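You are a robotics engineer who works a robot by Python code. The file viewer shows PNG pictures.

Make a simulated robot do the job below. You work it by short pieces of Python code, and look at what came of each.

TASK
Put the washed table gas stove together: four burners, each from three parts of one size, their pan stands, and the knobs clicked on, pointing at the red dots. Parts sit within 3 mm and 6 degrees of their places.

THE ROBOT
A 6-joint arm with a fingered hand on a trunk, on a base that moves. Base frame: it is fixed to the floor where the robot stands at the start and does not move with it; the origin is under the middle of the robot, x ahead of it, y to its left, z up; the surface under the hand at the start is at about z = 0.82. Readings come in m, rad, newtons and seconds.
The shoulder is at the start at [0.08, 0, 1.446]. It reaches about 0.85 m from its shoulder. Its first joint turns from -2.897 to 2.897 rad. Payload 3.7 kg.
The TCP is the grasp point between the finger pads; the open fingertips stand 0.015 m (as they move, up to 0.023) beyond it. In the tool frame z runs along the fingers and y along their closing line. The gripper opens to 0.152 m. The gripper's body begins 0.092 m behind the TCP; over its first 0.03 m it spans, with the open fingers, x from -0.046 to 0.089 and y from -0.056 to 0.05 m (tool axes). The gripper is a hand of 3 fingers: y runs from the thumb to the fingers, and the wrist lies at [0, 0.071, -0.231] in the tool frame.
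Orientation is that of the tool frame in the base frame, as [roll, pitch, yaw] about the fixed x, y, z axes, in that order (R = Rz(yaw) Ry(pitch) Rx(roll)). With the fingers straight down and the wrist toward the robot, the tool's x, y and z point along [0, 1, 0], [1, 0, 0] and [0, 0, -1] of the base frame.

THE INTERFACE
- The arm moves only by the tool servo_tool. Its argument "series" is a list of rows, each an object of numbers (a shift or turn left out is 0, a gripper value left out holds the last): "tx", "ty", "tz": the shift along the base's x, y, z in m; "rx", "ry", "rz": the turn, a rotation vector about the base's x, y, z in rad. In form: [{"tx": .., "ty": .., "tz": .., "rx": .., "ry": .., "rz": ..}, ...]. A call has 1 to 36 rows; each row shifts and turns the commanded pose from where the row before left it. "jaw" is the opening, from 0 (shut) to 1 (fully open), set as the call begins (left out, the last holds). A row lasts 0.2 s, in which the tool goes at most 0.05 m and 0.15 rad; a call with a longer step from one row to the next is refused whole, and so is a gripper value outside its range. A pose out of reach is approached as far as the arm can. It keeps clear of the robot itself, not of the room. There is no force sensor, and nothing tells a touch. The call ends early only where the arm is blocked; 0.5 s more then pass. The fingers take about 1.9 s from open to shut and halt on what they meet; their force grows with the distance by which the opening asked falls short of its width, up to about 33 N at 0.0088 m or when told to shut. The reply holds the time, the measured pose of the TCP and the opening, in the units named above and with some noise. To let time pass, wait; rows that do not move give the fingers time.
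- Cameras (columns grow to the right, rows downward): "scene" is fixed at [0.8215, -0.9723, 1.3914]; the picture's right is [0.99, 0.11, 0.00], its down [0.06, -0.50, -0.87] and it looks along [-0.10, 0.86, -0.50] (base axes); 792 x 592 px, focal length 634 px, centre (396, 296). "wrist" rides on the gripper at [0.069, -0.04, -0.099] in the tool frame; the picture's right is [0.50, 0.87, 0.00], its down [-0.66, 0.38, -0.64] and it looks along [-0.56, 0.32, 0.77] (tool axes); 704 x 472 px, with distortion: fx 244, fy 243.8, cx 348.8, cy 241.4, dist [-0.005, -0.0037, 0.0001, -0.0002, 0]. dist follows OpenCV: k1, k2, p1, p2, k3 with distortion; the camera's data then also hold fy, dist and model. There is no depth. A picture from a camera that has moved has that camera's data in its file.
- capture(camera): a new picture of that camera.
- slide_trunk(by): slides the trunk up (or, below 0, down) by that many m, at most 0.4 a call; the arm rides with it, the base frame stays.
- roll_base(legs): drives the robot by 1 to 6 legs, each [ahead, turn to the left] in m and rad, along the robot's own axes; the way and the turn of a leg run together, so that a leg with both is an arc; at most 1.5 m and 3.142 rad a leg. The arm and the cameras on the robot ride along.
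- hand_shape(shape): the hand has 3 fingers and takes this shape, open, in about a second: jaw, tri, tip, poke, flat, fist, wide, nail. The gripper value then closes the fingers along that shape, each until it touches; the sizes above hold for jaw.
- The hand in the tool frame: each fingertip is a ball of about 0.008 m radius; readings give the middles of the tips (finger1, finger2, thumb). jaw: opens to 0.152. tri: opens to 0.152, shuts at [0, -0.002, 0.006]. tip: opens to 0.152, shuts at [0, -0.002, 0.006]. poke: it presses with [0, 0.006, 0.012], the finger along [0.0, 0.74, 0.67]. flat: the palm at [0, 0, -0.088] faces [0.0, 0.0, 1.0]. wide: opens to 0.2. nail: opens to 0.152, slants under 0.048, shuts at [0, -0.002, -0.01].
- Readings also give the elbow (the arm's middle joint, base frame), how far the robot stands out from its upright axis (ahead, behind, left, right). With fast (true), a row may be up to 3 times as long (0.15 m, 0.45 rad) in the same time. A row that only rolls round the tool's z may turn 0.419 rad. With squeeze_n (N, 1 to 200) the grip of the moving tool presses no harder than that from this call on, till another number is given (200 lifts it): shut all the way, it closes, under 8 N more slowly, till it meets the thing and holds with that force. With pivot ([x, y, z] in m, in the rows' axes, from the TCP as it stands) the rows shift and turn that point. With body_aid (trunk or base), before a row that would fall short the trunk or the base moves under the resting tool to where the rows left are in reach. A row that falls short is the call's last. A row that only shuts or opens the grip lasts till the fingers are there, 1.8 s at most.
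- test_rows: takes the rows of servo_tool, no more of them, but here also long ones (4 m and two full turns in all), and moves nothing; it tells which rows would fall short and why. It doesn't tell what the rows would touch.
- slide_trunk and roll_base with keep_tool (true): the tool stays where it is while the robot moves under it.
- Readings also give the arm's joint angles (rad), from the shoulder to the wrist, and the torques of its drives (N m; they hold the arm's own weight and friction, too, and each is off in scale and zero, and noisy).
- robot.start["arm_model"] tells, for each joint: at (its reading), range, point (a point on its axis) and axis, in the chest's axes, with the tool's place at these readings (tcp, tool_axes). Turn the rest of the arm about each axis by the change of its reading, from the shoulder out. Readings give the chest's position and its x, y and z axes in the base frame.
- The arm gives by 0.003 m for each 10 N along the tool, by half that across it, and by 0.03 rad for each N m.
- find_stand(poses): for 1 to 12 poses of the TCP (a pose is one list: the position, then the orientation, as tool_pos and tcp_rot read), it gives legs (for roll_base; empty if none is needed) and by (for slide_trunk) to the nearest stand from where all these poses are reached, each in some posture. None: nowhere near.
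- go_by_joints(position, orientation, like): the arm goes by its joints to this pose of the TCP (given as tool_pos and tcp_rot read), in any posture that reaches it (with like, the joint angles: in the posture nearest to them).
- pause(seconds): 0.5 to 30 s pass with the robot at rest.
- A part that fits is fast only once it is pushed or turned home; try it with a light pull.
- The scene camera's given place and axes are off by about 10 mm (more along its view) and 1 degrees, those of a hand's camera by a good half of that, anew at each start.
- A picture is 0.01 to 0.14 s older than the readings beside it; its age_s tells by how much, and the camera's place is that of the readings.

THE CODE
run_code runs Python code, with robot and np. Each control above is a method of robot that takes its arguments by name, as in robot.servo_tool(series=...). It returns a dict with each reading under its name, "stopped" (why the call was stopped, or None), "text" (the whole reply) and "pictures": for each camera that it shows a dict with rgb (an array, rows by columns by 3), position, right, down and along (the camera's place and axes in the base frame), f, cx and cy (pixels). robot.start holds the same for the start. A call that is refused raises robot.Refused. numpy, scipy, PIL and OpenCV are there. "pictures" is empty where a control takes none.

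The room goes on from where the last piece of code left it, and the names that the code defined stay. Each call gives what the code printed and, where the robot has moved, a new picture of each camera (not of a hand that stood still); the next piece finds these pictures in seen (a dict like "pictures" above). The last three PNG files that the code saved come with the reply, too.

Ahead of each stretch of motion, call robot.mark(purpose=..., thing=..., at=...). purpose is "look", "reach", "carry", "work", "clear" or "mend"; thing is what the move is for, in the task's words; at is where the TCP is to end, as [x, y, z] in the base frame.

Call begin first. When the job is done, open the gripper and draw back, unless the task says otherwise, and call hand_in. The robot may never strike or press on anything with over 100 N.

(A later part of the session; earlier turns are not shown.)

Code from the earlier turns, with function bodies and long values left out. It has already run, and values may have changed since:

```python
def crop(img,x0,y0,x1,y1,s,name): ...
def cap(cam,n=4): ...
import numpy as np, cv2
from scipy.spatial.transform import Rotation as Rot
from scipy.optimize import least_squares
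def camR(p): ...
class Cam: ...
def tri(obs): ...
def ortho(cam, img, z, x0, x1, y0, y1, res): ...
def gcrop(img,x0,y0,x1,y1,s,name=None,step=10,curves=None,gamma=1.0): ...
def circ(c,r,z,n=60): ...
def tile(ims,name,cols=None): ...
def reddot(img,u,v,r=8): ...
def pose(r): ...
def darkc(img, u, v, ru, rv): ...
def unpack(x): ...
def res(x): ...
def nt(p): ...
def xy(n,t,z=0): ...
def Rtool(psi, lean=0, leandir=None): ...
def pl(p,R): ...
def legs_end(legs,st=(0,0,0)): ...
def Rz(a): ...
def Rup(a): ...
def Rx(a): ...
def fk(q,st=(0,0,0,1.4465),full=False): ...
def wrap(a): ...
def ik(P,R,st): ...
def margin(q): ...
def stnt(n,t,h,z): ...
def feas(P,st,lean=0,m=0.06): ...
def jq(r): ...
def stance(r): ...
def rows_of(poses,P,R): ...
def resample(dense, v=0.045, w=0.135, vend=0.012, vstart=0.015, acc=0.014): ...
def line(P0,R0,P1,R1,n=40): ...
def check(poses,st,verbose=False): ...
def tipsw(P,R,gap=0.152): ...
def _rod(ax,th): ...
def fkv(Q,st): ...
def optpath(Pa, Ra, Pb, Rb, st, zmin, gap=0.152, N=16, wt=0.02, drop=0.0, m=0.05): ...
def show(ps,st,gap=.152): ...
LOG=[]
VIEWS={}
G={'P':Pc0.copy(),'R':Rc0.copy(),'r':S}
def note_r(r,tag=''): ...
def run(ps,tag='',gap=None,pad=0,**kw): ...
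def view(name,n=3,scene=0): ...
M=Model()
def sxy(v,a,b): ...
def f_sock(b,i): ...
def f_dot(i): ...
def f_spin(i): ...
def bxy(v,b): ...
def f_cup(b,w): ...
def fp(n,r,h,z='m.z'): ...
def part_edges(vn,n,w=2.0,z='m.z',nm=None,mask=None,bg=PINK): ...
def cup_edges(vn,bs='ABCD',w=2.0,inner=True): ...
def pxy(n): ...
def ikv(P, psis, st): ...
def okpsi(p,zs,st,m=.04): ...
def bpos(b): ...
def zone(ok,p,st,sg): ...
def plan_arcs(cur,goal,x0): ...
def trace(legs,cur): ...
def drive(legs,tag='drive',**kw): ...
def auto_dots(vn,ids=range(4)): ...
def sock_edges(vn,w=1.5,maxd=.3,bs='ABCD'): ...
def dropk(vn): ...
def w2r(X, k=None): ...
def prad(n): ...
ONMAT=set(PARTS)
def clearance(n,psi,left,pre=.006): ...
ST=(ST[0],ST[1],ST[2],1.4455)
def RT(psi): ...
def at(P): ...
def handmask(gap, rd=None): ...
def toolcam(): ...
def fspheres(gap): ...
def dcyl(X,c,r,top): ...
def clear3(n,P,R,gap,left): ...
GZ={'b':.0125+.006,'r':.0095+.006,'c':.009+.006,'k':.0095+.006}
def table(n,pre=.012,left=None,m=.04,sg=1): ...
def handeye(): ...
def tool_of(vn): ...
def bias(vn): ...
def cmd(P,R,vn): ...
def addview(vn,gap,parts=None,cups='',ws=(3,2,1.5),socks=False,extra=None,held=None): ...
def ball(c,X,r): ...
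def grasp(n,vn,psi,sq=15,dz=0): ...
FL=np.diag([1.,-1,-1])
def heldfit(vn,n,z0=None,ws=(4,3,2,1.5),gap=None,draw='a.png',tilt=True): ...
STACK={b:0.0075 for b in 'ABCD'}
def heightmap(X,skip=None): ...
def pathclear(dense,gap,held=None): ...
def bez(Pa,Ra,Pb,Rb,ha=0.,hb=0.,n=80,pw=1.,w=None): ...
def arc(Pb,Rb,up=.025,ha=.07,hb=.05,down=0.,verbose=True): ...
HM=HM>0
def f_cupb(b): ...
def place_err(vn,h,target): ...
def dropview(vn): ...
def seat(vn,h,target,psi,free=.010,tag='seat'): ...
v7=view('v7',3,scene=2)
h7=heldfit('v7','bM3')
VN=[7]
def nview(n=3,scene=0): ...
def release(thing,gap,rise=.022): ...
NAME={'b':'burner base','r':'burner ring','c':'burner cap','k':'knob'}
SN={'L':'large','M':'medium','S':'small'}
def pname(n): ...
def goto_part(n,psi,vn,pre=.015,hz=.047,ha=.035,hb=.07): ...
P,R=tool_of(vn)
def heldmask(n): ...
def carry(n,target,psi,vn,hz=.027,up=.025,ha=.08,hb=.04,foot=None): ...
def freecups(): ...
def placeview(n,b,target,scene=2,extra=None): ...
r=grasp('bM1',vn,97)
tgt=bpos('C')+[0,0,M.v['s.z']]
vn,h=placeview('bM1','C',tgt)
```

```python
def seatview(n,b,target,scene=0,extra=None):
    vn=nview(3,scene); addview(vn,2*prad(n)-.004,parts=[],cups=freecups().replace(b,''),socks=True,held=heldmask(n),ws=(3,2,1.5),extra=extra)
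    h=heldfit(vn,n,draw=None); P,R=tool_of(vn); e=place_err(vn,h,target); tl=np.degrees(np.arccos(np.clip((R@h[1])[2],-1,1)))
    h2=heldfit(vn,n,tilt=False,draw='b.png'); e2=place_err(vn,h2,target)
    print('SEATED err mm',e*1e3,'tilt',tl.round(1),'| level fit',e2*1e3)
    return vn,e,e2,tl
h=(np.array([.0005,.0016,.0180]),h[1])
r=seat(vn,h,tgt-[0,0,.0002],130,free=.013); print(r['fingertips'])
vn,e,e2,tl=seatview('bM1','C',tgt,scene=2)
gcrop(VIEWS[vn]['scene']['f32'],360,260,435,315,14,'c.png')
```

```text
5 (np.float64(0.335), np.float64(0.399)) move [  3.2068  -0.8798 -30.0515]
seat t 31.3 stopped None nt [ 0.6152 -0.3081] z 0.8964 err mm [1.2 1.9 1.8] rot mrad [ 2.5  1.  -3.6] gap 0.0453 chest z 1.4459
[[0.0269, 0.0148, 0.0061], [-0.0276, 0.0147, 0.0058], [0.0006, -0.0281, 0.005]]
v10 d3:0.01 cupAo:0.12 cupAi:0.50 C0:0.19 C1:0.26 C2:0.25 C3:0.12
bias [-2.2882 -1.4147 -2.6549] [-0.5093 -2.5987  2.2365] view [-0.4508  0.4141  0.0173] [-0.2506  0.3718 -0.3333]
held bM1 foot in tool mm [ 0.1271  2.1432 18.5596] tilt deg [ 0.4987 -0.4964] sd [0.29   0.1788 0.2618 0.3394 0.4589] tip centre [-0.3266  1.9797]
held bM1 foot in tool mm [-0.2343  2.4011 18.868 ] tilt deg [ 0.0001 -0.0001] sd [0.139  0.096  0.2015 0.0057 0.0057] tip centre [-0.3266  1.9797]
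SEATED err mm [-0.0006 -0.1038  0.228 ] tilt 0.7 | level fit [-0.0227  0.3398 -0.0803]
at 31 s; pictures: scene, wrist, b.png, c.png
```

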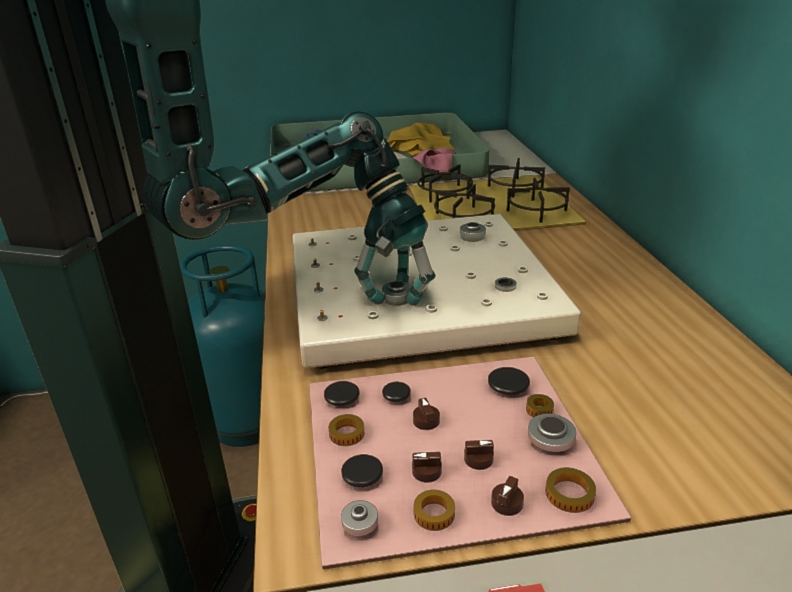

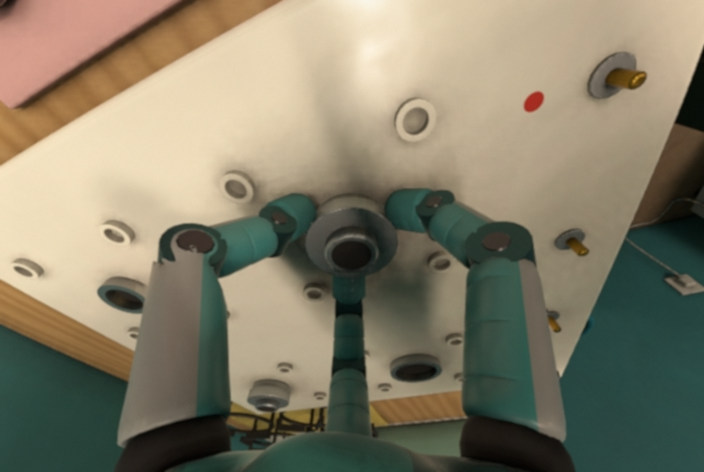

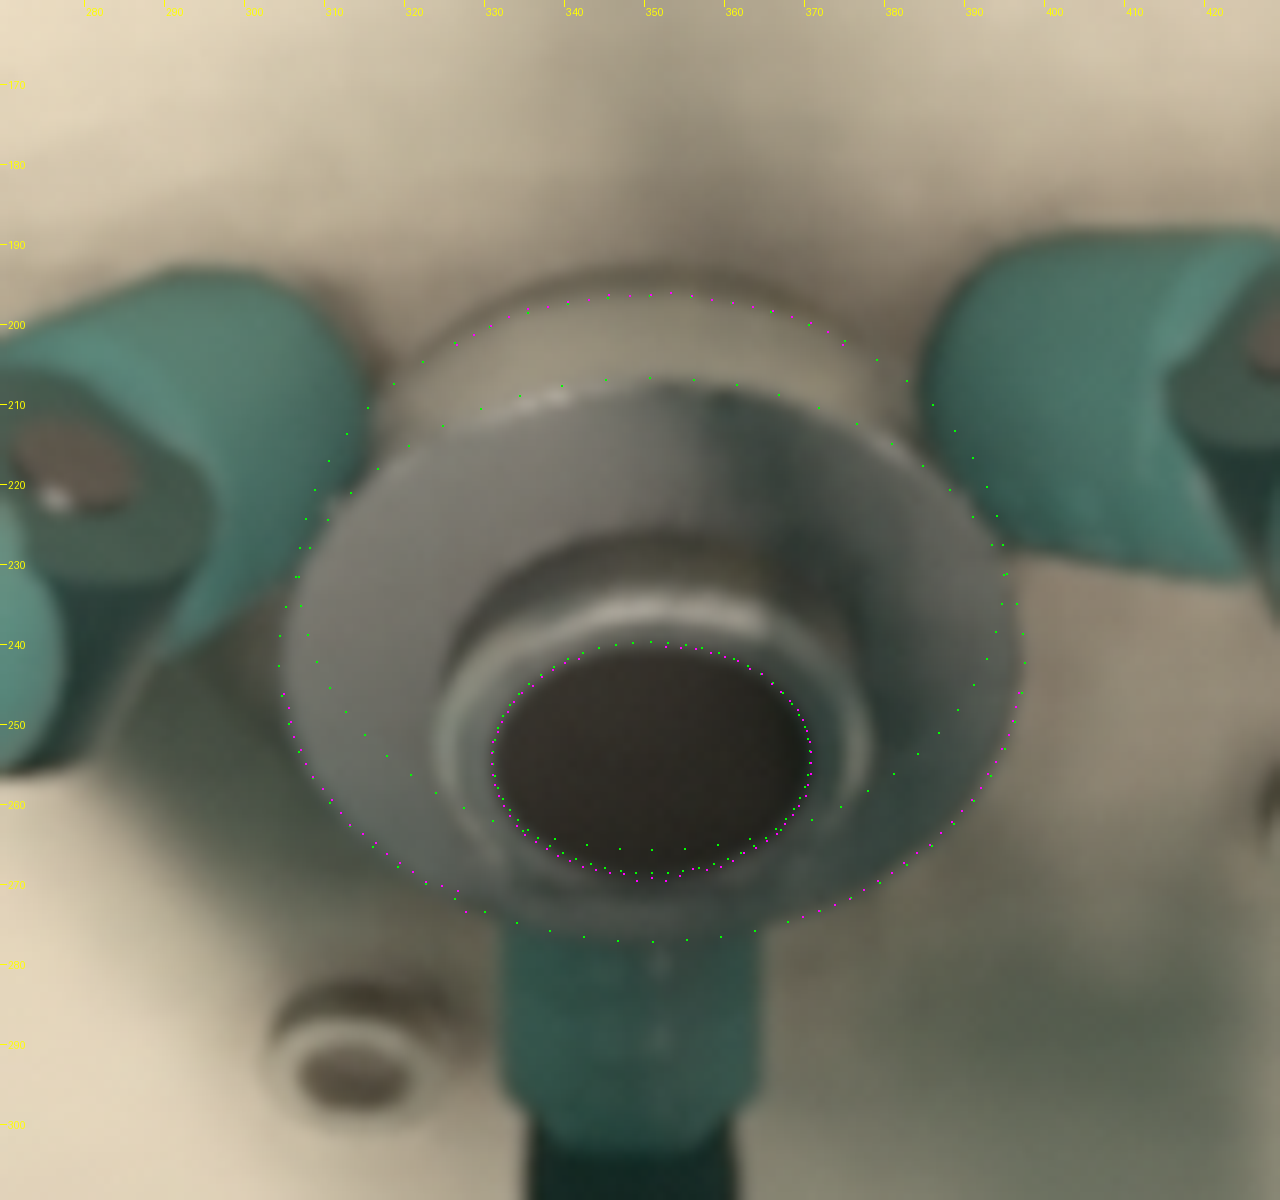

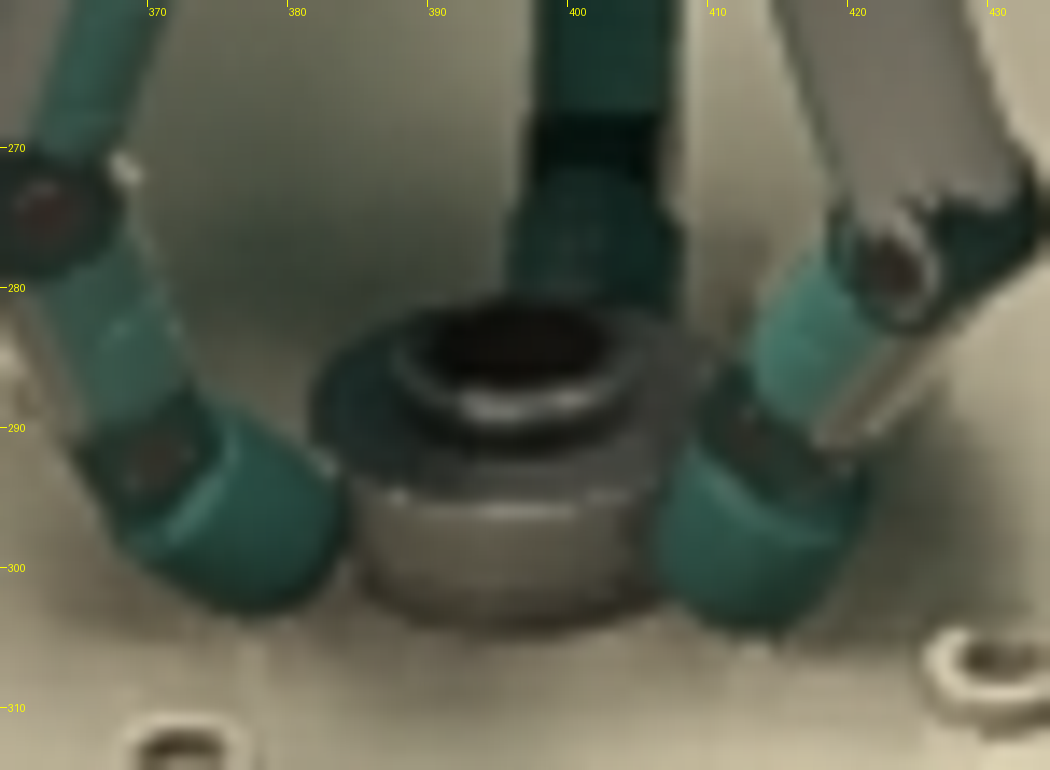

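```python
def hoverview(n,scene=0):
    vn=nview(3,scene); addview(vn,G['r']['finger_gap'],cups=freecups(),socks=True,ws=(4,3,2,1.5))
    P,R=tool_of(vn); print('offset',(pxy(n)-P)[:2]*1e3)
    gcrop(VIEWS[vn]['f32'],0,0,704,380,2,'a.png',step=0,curves=M.curves(vn)); return vn
table('bL')
release('medium burner base',2*prad('bM1')+.015); STACK['C']=.024
goto_part('bL',101,vn)
vn=hoverview('bL')
```

```text
bL 60:6 65:8 70:6 75:5 80:4rL 85:4rL 90:5 95:6 100:8 105:8 110:4rS 115:0rS 120:-3rS 125:-6rS 130:-9rS 135:-9rS 140:-9rS
release t 33.7 stopped None nt [ 0.614  -0.3076] z 0.9183 err mm [-0.1  2.   1.7] rot mrad [-0.3  0.4 -2.6] gap 0.0655 chest z 1.4459
[[0.0357, 0.0197, 0.0062], [-0.0361, 0.0212, 0.0067], [0.0003, -0.0398, 0.0067]]
margin 0.333 D 0.544 pw 1.0
clear [17.  9. 14. 11. 14. 22. 36. 37. 37. 36. 44. 88. 72. 67. 50. 44. 37. 30. 27. 36.]
hover t 36.3 stopped None nt [ 0.757  -0.6099] z 0.8715 err mm [0.6 2.1 0.7] rot mrad [ 3.9 -4.6 -2.5] gap 0.0739 chest z 1.4459
[[0.0395, 0.0226, 0.0056], [-0.0389, 0.0217, 0.0059], [-0.0005, -0.045, 0.0065]]
v11 rL.t:0.21 rL.b:0.18 rL.i:0.88 rL.j:0.36 bL.d:0.24 bL.t:0.14 bL.b:0.24 rS.t:0.13 rS.b:0.47 rS.j:0.13 k1.b:0.13 cS.b:0.15 cL.t:0.11 cL.b:0.32 k3.b:0.14
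bias [-2.001  -2.5509 -1.3534] [-2.1254  0.5248  1.8884] view [-0.0617 -1.1167  0.8115] [-0.6122  3.6132  0.3597]
offset [ 0.1616 -0.8338]
at 36 s; pictures: scene, wrist, a.png
```

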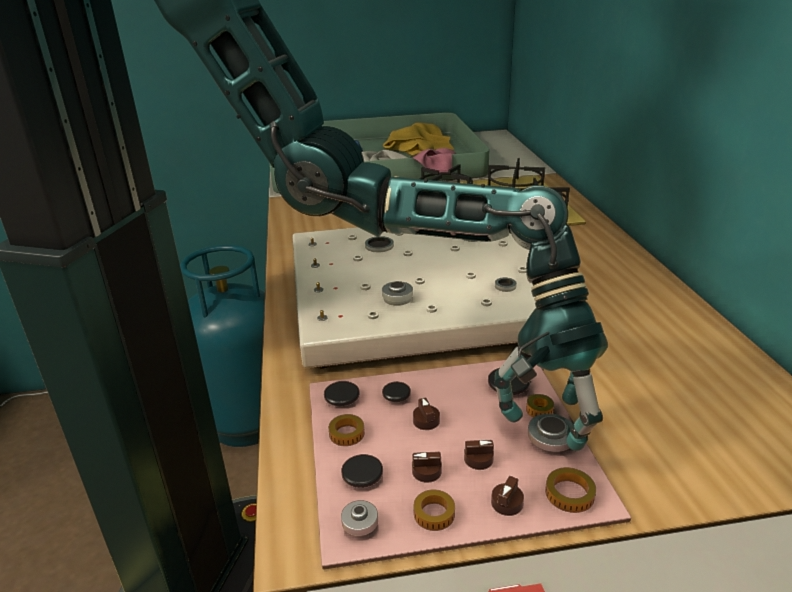

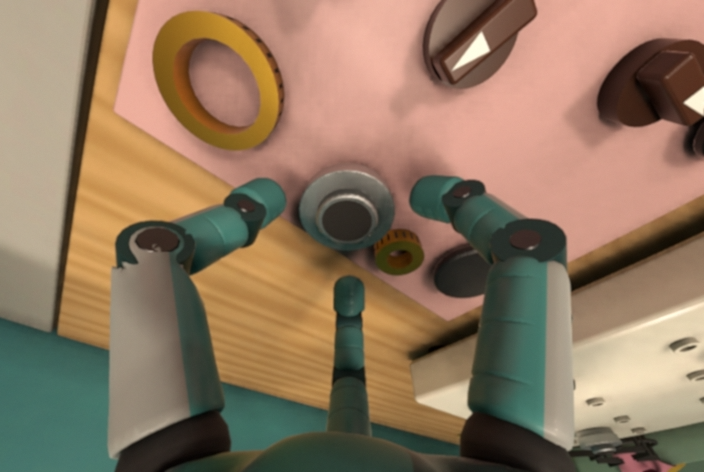

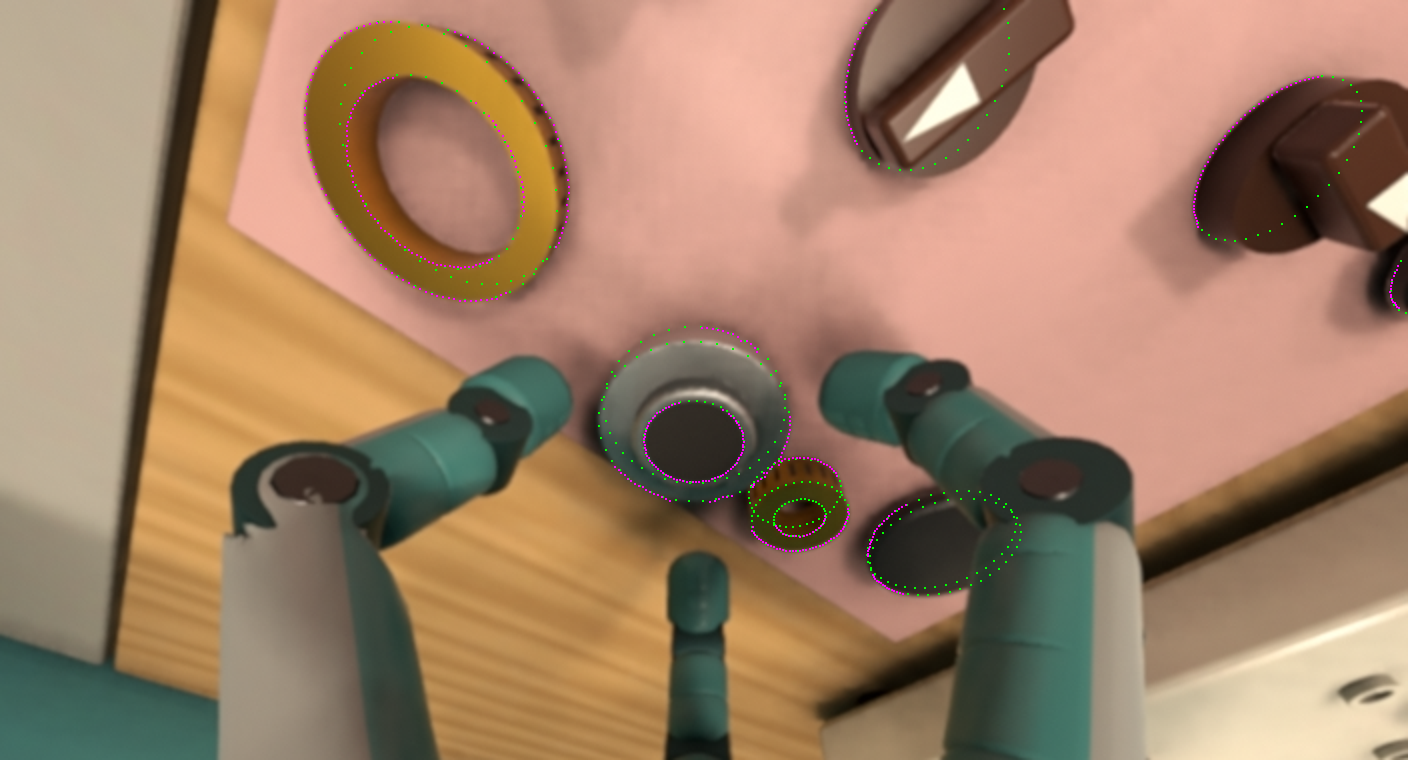

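```python
r=grasp('bL',vn,101)
assert .049<r['finger_gap']<.061
tgt=bpos('A')+[0,0,M.v['s.z']]
carry('bL',tgt,162,vn,ha=.10,hb=.05)
vn,h=placeview('bL','A',tgt,scene=0)
```

```text
3 (np.float64(0.882), np.float64(0.565))
down t 37.4 stopped None nt [ 0.7558 -0.6105] z 0.8439 err mm [-0.5  2.1  0.4] rot mrad [ 2.9  5.6 -1.2] gap 0.0739 chest z 1.4459
shut t 38.7 stopped None nt [ 0.7557 -0.6107] z 0.8437 err mm [-0.5  1.9  0.2] rot mrad [ 2.9  5.6 -1.2] gap 0.055 chest z 1.4459
[[0.03, 0.0164, 0.006], [-0.0312, 0.0183, 0.0056], [-0.001, -0.0353, 0.0065]]
margin 0.305 D 0.565 pw 1.0
clear [-1. 10. 21. 35. 35. 47. 57. 67. 75. 81. 42. 47. 50. 41. 33. 41. 50. 47. 41. 37. 32. 25. 18.]
carry t 42.4 stopped None nt [ 0.6101 -0.1072] z 0.9210 err mm [-2.   1.4 -1.6] rot mrad [-1.9  1.1  1.2] gap 0.0543 chest z 1.4459
[[0.0294, 0.0172, 0.0064], [-0.0312, 0.0183, 0.0056], [-0.001, -0.0353, 0.0065]]
v12 d1:0.01 A2:0.01 A3:0.13 B2:0.12
bias [ 0.5941 -0.9453 -0.4674] [ 3.2232 -1.0959  0.6893] view [0.7997 1.0423 0.0665] [ 1.1708 -0.8372 -0.0951]
held bL foot in tool mm [-0.4439 -1.0905 17.5779] tilt deg [ 0.0976 -0.4659] sd [0.2429 0.1529 0.2312 0.3133 0.3735] tip centre [-1.2243 -0.1186]
held bL foot in tool mm [-0.6891 -0.9861 17.7432] tilt deg [-0.     -0.0001] sd [0.1156 0.0811 0.1549 0.0057 0.0057] tip centre [-1.2243 -0.1186]
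err mm [-1.6289 -1.0242 26.8658]
at 42 s; pictures: scene, wrist, b.png, a.png
```

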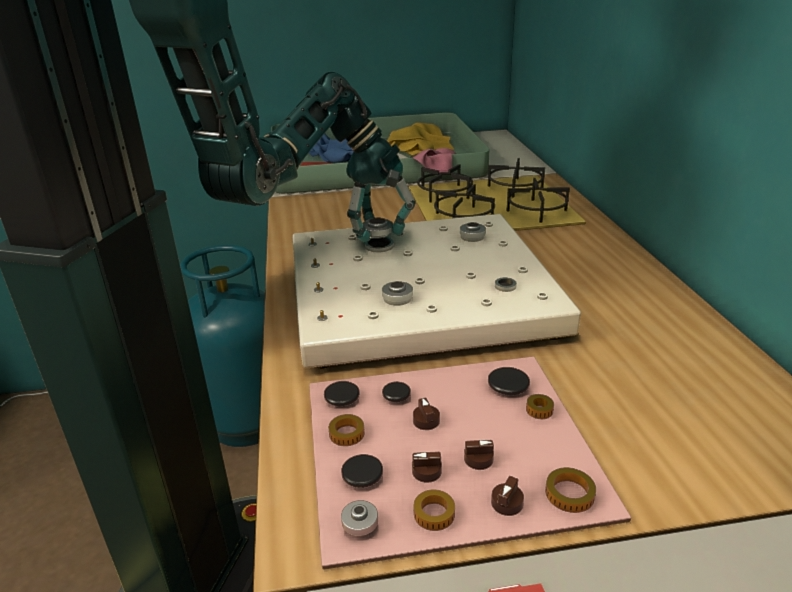

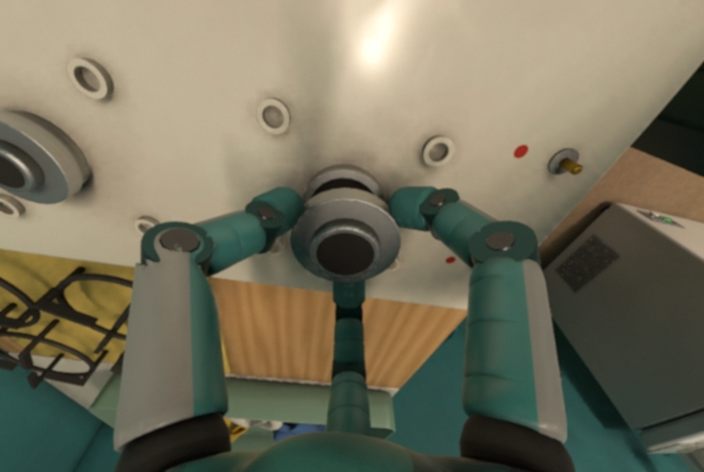

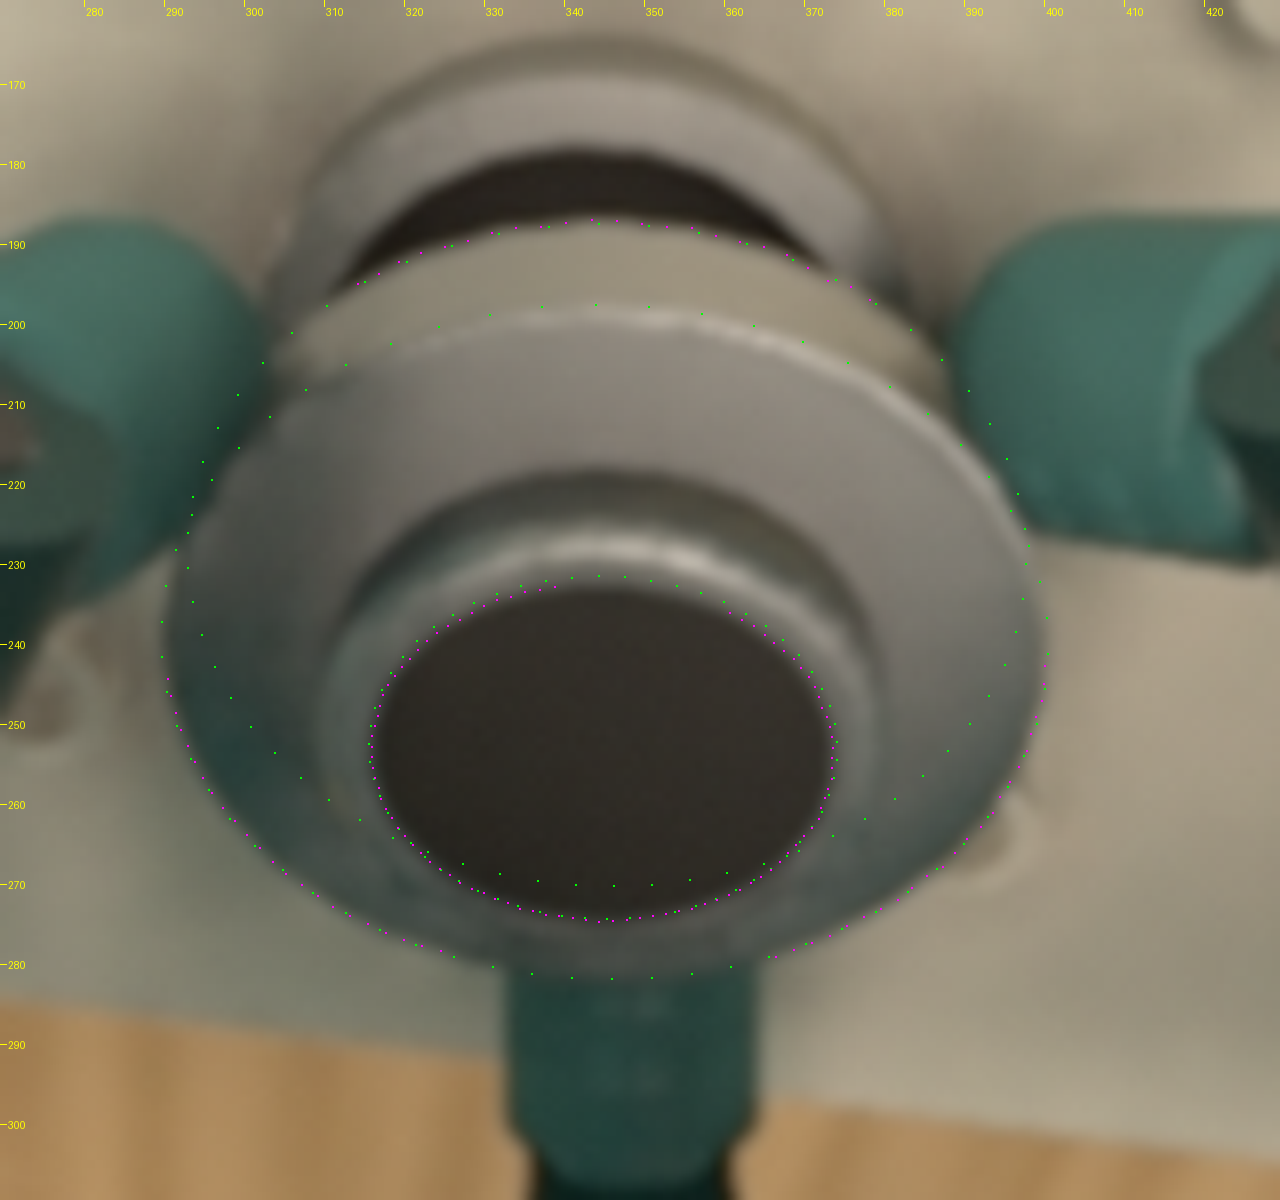

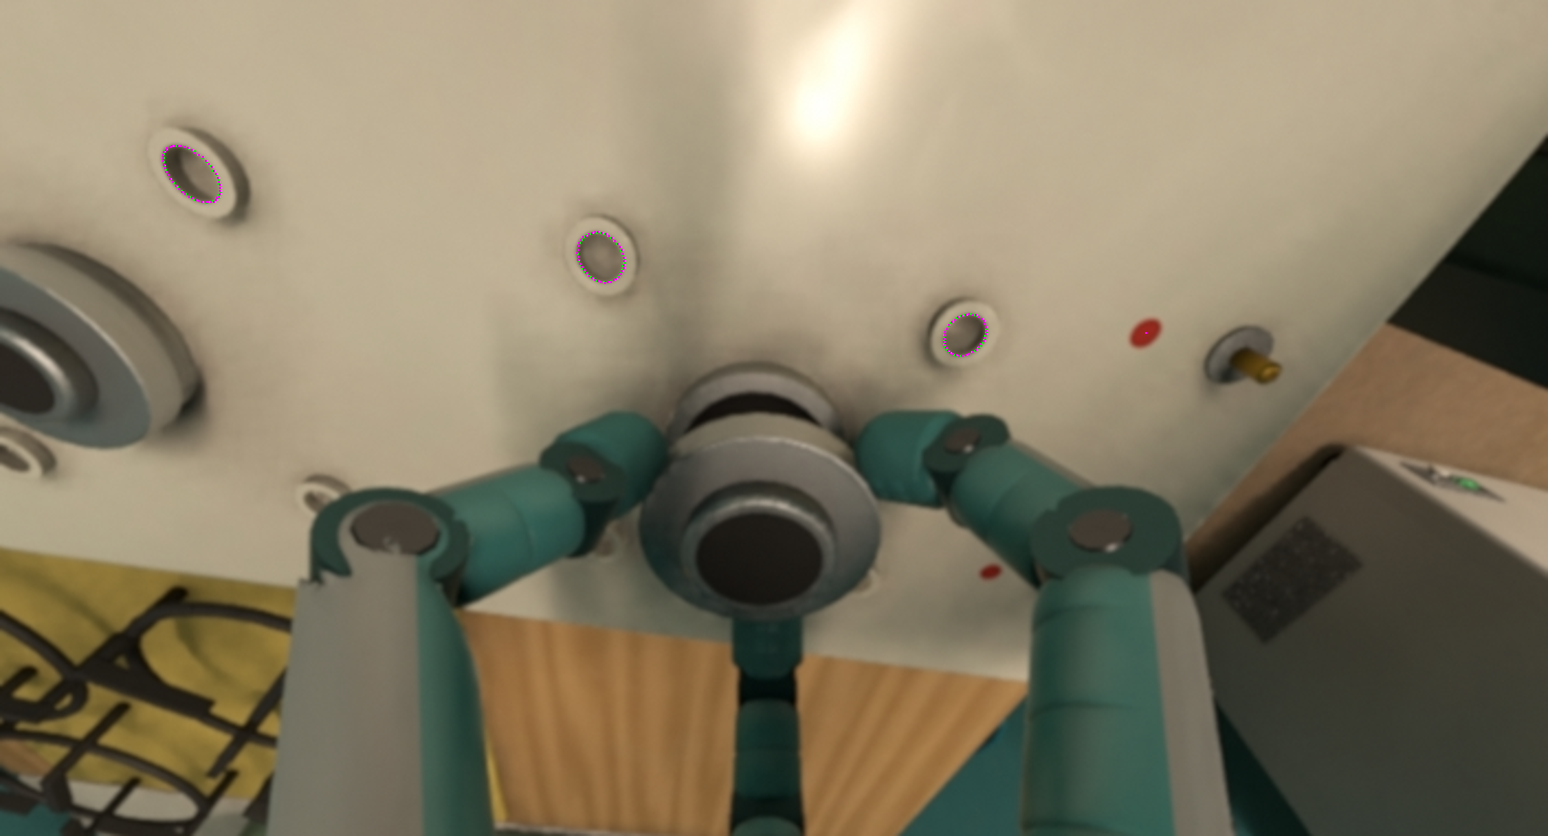

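```python
r=seat(vn,h,tgt-[0,0,.0002],162,free=.013); print(r['fingertips'])
vn,e,e2,tl=seatview('bL','A',tgt)
assert np.hypot(*e[:2])<.002 and abs(e2[2])<.0013 and tl<2.5
table('bS')
release('large burner base',2*prad('bL')+.015); STACK['A']=.024
goto_part('bS',88,vn,ha=.06,hb=.10)
vn=hoverview('bS')
```

```text
4 (np.float64(0.408), np.float64(0.463)) move [  1.5994   0.9305 -27.0707]
seat t 43.7 stopped None nt [ 0.6138 -0.1071] z 0.8961 err mm [-0.1  1.7  0.6] rot mrad [3.8 1.6 2.4] gap 0.0543 chest z 1.4459
[[0.0294, 0.0172, 0.0064], [-0.0312, 0.0183, 0.0056], [-0.001, -0.0353, 0.0065]]
v13 d1:0.06 A0:0.25 A1:0.37 A2:0.12 A3:0.24 B2:0.13
bias [ 0.1294 -1.2848 -1.2788] [-0.1759 -3.7567 -0.0886] view [ 0.0375  0.2973 -0.4285] [-1.1222  0.6744 -1.8942]
held bL foot in tool mm [ 1.7748 -2.2795 15.3934] tilt deg [0.4312 0.7731] sd [0.2505 0.161  0.2446 0.3581 0.328 ] tip centre [-1.2243 -0.1186]
held bL foot in tool mm [ 2.0573 -2.3304 15.2224] tilt deg [0.     0.0002] sd [0.1409 0.1    0.1851 0.0057 0.0057] tip centre [-1.2243 -0.1186]
SEATED err mm [ 1.6832 -2.0886  2.9493] tilt 1.0 | level fit [ 1.7308 -2.3724  3.1192]
Traceback (most recent call last):
  File "code45", line 4, in <module>
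    assert np.hypot(*e[:2])<.002 and abs(e2[2])<.0013 and tl<2.5
           ^^^^^^^^^^^^^^^^^^^^^^^^^^^^^^^^^^^^^^^^^^^^^^^^^^^^^
AssertionError
at 44 s; pictures: scene, wrist, b.png
```

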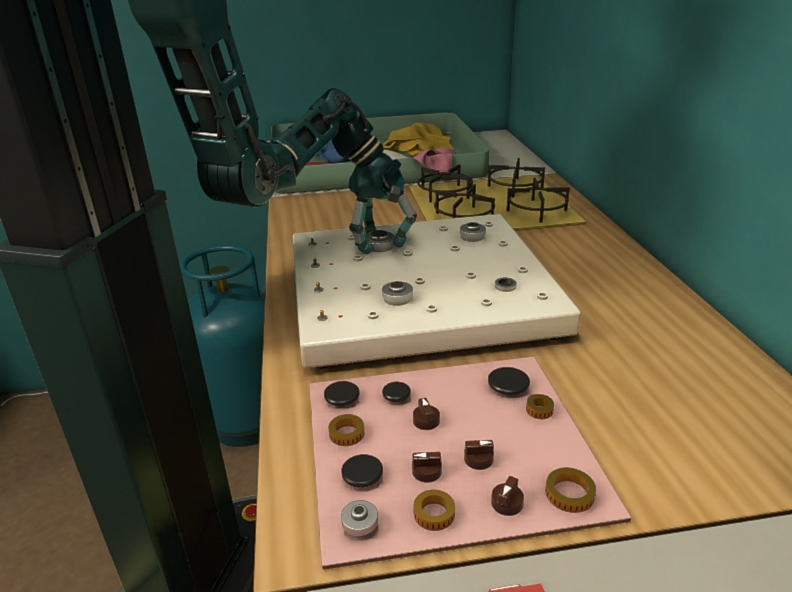

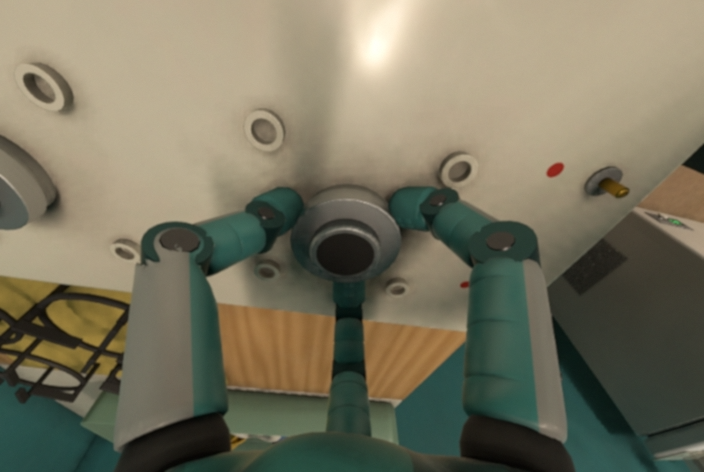

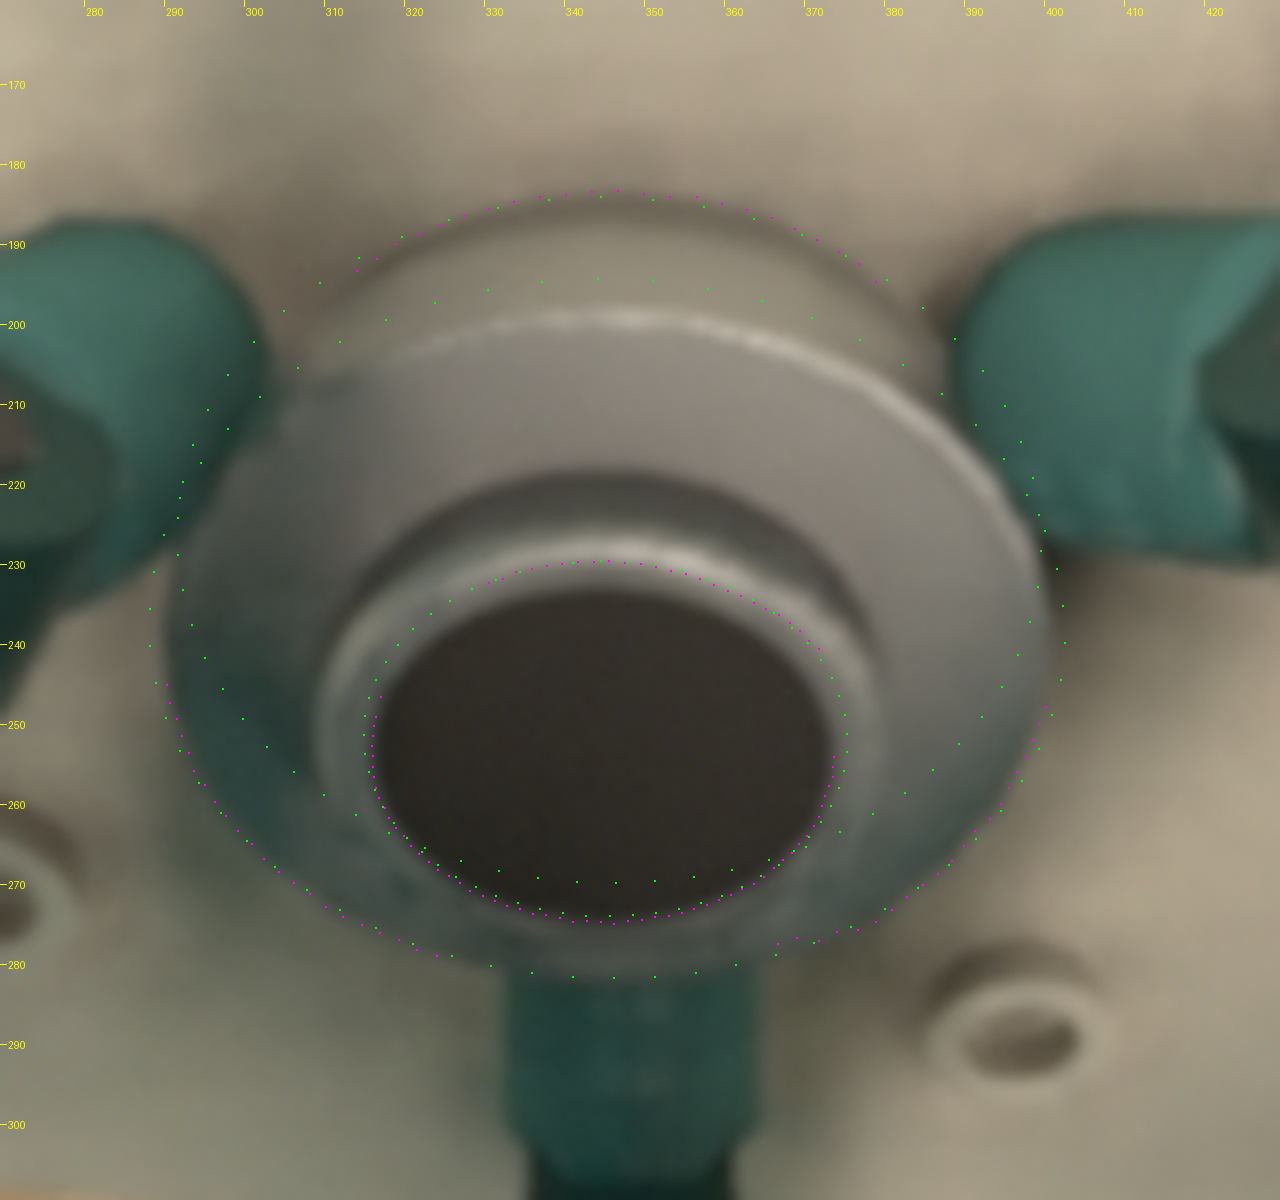

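```python
def heldfit(vn,n,x0=None,ws=None,draw='a.png',tilt=True,quiet=False):
    p=VIEWS[vn]; t=toolcam(); k,s=n[0],n[1]; v=M.v
    if k=='b': feats=[('b.d'+s,v['b.boss'],'all',(1,1,1),None),('b.r'+s,v['b.top'],'far',None,None),('b.r'+s,v['b.bot'],'near',None,.6)]
    if k=='r': feats=[('r.o'+s,v['r.h'],'far',(.2,.4,1),None),('r.o'+s,0,'near',(-.3,.1,1),.6),('r.i'+s,v['r.h'],'near',(.6,.4,-.6),.7),('r.i'+s,v['r.h'],'far',(-.3,1,0),None)]
    if k=='c': feats=[('c.r'+s,v['c.hi'],'far',(1,1,1),None),('c.r'+s,v['c.lo'],'near',(1,1,1),.7)]
    if k=='k': feats=[('k.r',0,'near',(1,1,1),.7)]
    T=np.array(p['read']['fingertips']); A=np.c_[2*T[:,:2],np.ones(3)]; cen=np.linalg.solve(A,(T[:,:2]**2).sum(1))[:2]
    x=np.r_[FL@(np.r_[cen,GZ[k]] if x0 is None else x0),0,0.]; x00=x.copy()
    ws=ws or ((3,2.5,2,1.5) if x0 is None else (1.5,1.5,1.25))
    def camx(x):
        Q=Rot.from_rotvec([x[3],x[4],0]).as_matrix(); return Q.T@(FL@t.pos-x[:3]),Q.T@FL@t.R
    rr=prad(n); tipsl=[FL@np.array(X) for X in p['read']['fingertips']]
    def mask(X,uv):
        ok=np.ones(len(X),bool)
        if np.hypot(X[0,0],X[0,1])>rr-.001:
            for T in tipsl: ok&=np.abs(wrap(np.arctan2(X[:,1],X[:,0])-np.arctan2(T[1],T[0])))>.0115/rr
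        return ok
    for w in ws:
        m=Model(); o_,R_=camx(x); cc=Cam(p,o_,R_); m.cam=lambda name:cc; m.cams['h']=({'f32':p['f32']},'x'); obs=[]
        for i,(rn,h,arc_,col,lim) in enumerate(feats):
            ob=m.edge('h',str(i),(lambda rn,h:(lambda vv:(0,0,v[rn],h)))(rn,h),arc_,w=w,col=col,mask=mask,lim=lim,thr=2)
            if ob: obs.append((ob,v[rn],h))
        def rs(x):
            o_,R_=camx(x); out=[(x[:3]-x00[:3])/.0015,x[3:]/(.02 if tilt else 1e-4)]
            for ob,r_,h in obs:
                d=ob['rays']@R_.T; X=o_+d*((h-o_[2])/d[:,2])[:,None]; out.append((np.hypot(X[:,0],X[:,1])-r_)*ob['w']/.3*np.sqrt(ob['k']))
            return np.concatenate(out)
        o=least_squares(rs,x,loss='soft_l1',x_scale=[.001]*3+[.02]*2); x=o.x
    sd=np.sqrt(np.diag(np.linalg.inv(o.jac.T@o.jac)))
    o_,R_=camx(x); cc=Cam(p,o_,R_)
    if draw: gcrop(p['f32'],270,160,430,300,5,draw,step=0,curves=[cc.proj(circ([0,0],v[rn],h)) for rn,h,*_ in feats]+[(ob['uv'],(255,0,255)) for ob,_,_ in obs],gamma=.75)
    if not quiet: print('held',n,'foot',((FL@x[:3])*1e3).round(2),'tilt',np.degrees(x[3:]).round(1),'sd',(sd*[1e3,1e3,1e3,57,57]).round(2),'tip centre',(cen*1e3).round(1),'cost %.1f'%o.cost)
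    return FL@x[:3],FL@Rot.from_rotvec([x[3],x[4],0]).apply([0,0,1.])
def seatcheck(vn,n,target,h0):
    h=heldfit(vn,n,h0[0],draw=None); P,R=tool_of(vn); e=place_err(vn,h,target); tl=np.degrees(np.arccos(np.clip((R@h[1])[2],-1,1)))
    h2=heldfit(vn,n,h0[0],tilt=False,draw='b.png'); e2=place_err(vn,h2,target)
    print('SEATED err mm',e*1e3,'tilt',tl.round(1),'| level fit',e2*1e3); return e,e2,tl
def seatview(n,b,target,h0,scene=0,extra=None):
    vn=nview(3,scene); addview(vn,2*prad(n)-.004,parts=[],cups=freecups().replace(b,''),socks=True,held=heldmask(n),ws=(3,2,1.5),extra=extra)
    return (vn,)+seatcheck(vn,n,target,h0)
e,e2,tl=seatcheck(vn,'bL',tgt,h)
assert np.hypot(*e[:2])<.002 and abs(e2[2])<.0013 and tl<2.5
table('bS')
release('large burner base',2*prad('bL')+.015); STACK['A']=.024
goto_part('bS',88,vn,ha=.06,hb=.10)
vn=hoverview('bS')
```

```text
held bL foot [-0.68 -0.96 17.46] tilt [ 0.1 -0.5] sd [0.21 0.14 0.21 0.3  0.31] tip centre [-1.2 -0.1] cost 13.3
held bL foot [-0.98 -0.84 17.69] tilt [ 0. -0.] sd [0.12 0.08 0.16 0.01 0.01] tip centre [-1.2 -0.1] cost 14.0
SEATED err mm [0.3958 0.3879 0.8931] tilt 0.3 | level fit [0.2721 0.6937 0.6664]
bS 20:2cM2 25:3cM2 30:3cM2 35:4cM2 40:6 45:8 50:10 55:10 60:10 65:10 70:11 75:12 80:14 85:16 90:19 95:20 100:17 105:14
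release t 46.2 stopped None nt [ 0.6148 -0.1043] z 0.9166 err mm [ 0.1  4.7 -0.9] rot mrad [3.8 1.6 2.4] gap 0.075 chest z 1.4459
[[0.0403, 0.0228, 0.0055], [-0.0398, 0.0233, 0.0061], [-0.0001, -0.0449, 0.0061]]
margin 0.217 D 0.455 pw 1.0
clear [ 5.  8. 16. 22. 28. 51. 54. 37. 44. 48. 55. 59. 93. 88. 81. 73. 56. 42. 35. 41.]
hover t 48.5 stopped None nt [ 0.5578 -0.4218] z 0.9532 err mm [-31.8 280.2  81. ] rot mrad [  9.1   4.2 617.7] gap 0.0546 chest z 1.4459
[[0.0315, 0.0179, 0.0054], [-0.031, 0.0181, 0.0066], [-0.0001, -0.035, 0.0058]]
v14 d2:0.05 rS.t:0.12 rS.b:0.12 rS.j:0.24 k1.b:0.13 cM1.t:0.12 cM1.b:0.11 cS.t:0.01 cS.b:0.12 cL.t:0.08 cL.b:0.25 cupDo:0.09 cupDi:0.43
bias [  31.0252 -281.6452  -82.7881] [  -6.689    -4.2117 -616.6498] view [ 0.5734 -0.2544  0.4211] [ 0.6237 -1.067  -0.0407]
offset [  30.6828 -280.3603]
at 48 s; pictures: scene, wrist, b.png, a.png
```

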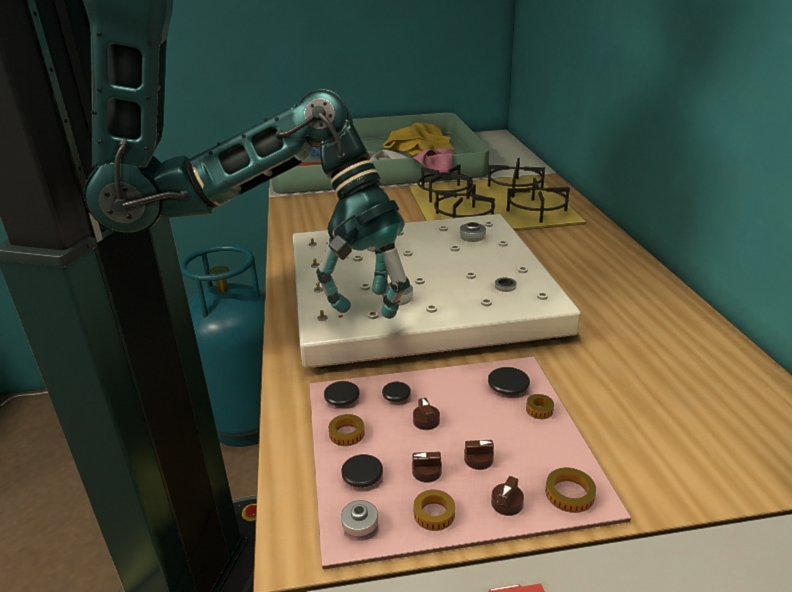

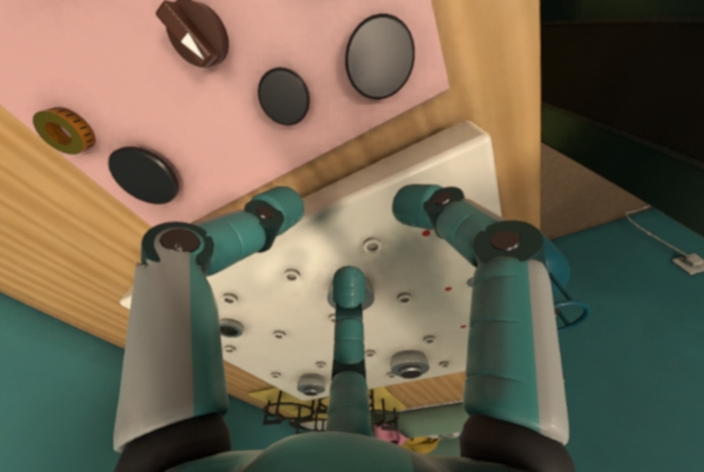

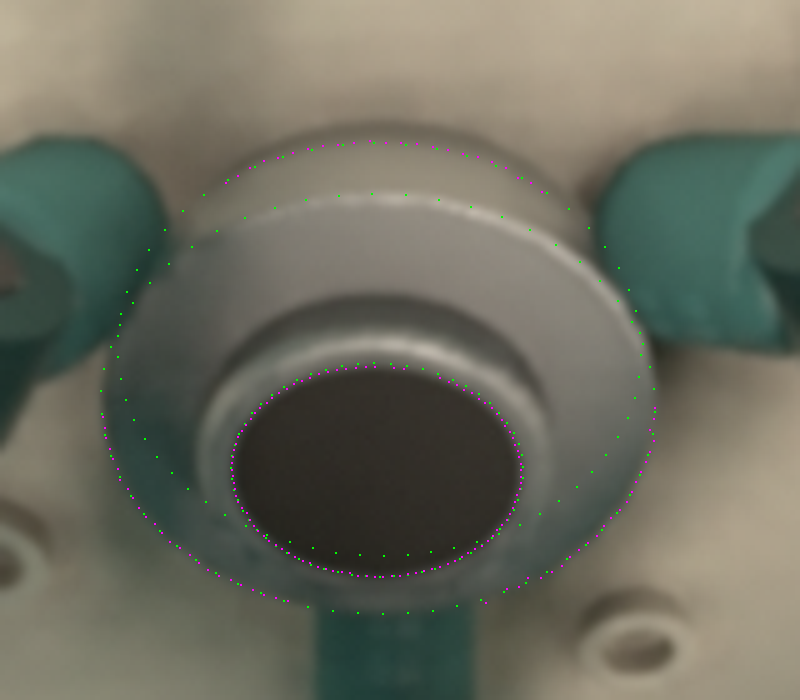

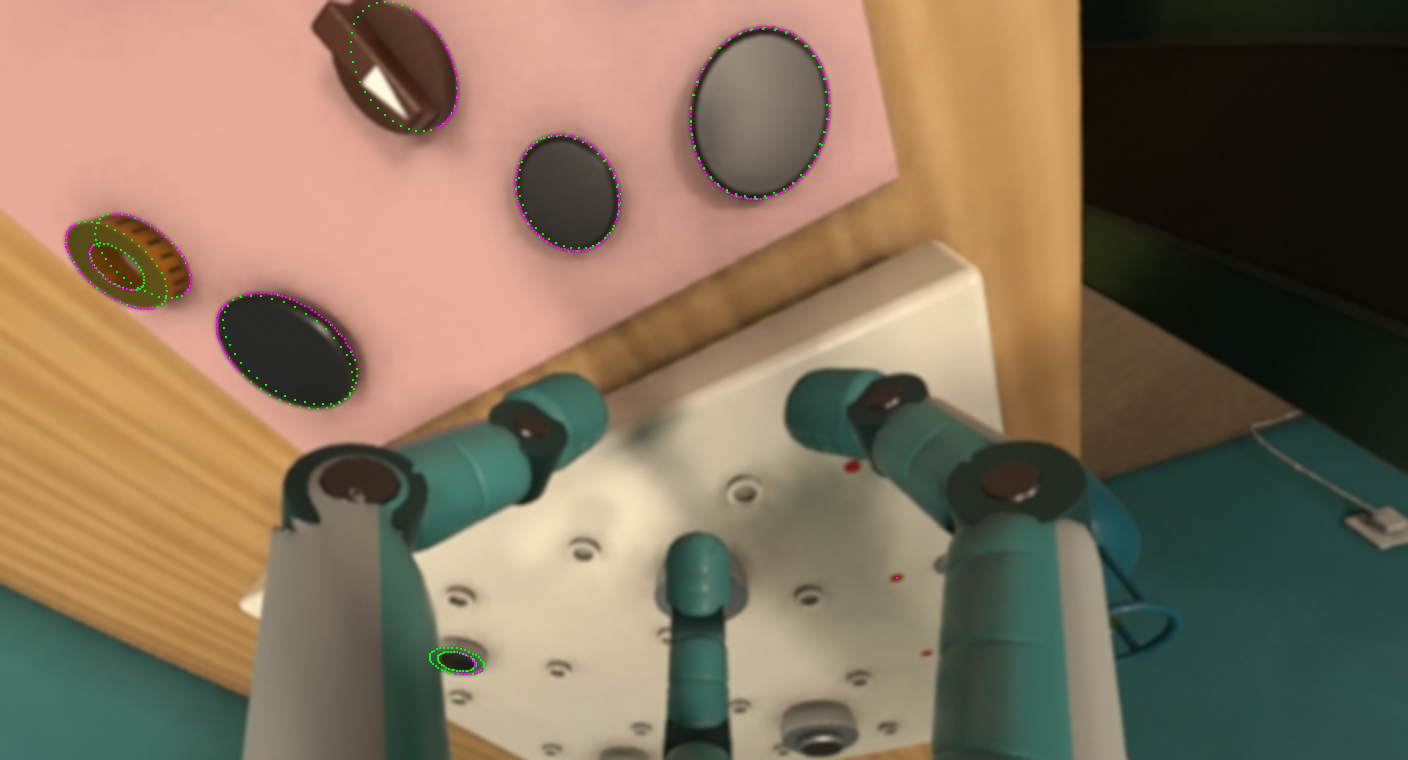

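```python
print(G['last']['text']); print({k:v for k,v in G['last'].items() if k not in('text','pictures')}.keys())
for tag,rd,P,R in LOG[-12:]: print(tag,rd['joint angles'],rd['elbow'])
```

```text
t: 48.5
tool_pos: [0.6575, -0.2382, 0.9532]
tcp_rot: [3.133, 0.005, -2.259]
finger_gap: 0.0546
shape: jaw
fingertips: [[0.0315, 0.0179, 0.0054], [-0.031, 0.0181, 0.0066], [-0.0001, -0.035, 0.0058]]
joint angles: [-0.428, -0.38, 0.0, 2.349, -0.56, -1.545, -2.255]
joint torques: [0.28, -0.64, 0.22, 5.15, -0.52, 0.37, -0.05]
elbow: [0.3594, -0.2715, 1.1134]
out of reach, approached as far as the arm can: row 9 (row 9: the arm would meet the robot's body; short by 0.041 m and 0.087 rad)
joints allow a turn about the tool's z of: [0.698, 0.0]
trunk travel left (down, up): [-0.806, 0.034]
robot x, y, heading: [0.3689, -0.2342, -0.123]
stands out: [0.355, 0.268, 0.304, 0.304]
chest position: [0.3707, -0.2317, 1.4459]
chest axes: [[0.9922, -0.125, -0.0002], [0.125, 0.9922, -0.0002], [0.0003, 0.0001, 1.0]]
dict_keys(['stopped', 't', 'tool_pos', 'tcp_rot', 'finger_gap', 'shape', 'fingertips', 'joint angles', 'joint torques', 'elbow', 'out of reach, approached as far as the arm can', "joints allow a turn about the tool's z of", 'trunk travel left (down, up)', 'robot x, y, heading', 'stands out', 'chest position', 'chest axes'])
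down [-0.293, 0.031, 0.0, 1.56, -0.675, -1.426, -1.782] [0.4948, -0.2335, 1.1063]
shut [-0.293, 0.031, 0.0, 1.56, -0.675, -1.424, -1.782] [0.4952, -0.2352, 1.1053]
carry [-0.918, -0.162, 0.0, 2.068, -0.688, -1.705, -1.937] [0.4346, -0.2564, 1.1025]
seat [-0.906, -0.176, 0.0, 1.969, -0.681, -1.599, -1.878] [0.4342, -0.2592, 1.1018]
release [-0.909, -0.169, 0.0, 2.042, -0.684, -1.663, -1.927] [0.4354, -0.2614, 1.1031]
hover [0.003, 0.389, 0.0, 1.157, -0.604, -1.161, -2.054] [0.6118, -0.2624, 1.1444]
down [0.005, 0.419, 0.0, 1.004, -0.637, -1.068, -1.983] [0.6169, -0.2663, 1.1499]
shut [0.005, 0.419, 0.0, 1.002, -0.637, -1.066, -1.983] [0.6169, -0.2663, 1.1499]
carry [-1.408, 0.115, 0.0, 1.747, -0.668, -1.628, -1.969] [0.4721, -0.17, 1.1096]
seat [-1.401, 0.108, 0.0, 1.656, -0.663, -1.539, -1.908] [0.4727, -0.1743, 1.1115]
release [-1.401, 0.12, 0.0, 1.723, -0.661, -1.602, -1.957] [0.4736, -0.17, 1.1098]
hover [-0.428, -0.38, 0.0, 2.349, -0.56, -1.545, -2.255] [0.3594, -0.2715, 1.1134]
at 48 s; pictures: none, as the robot has not moved
```

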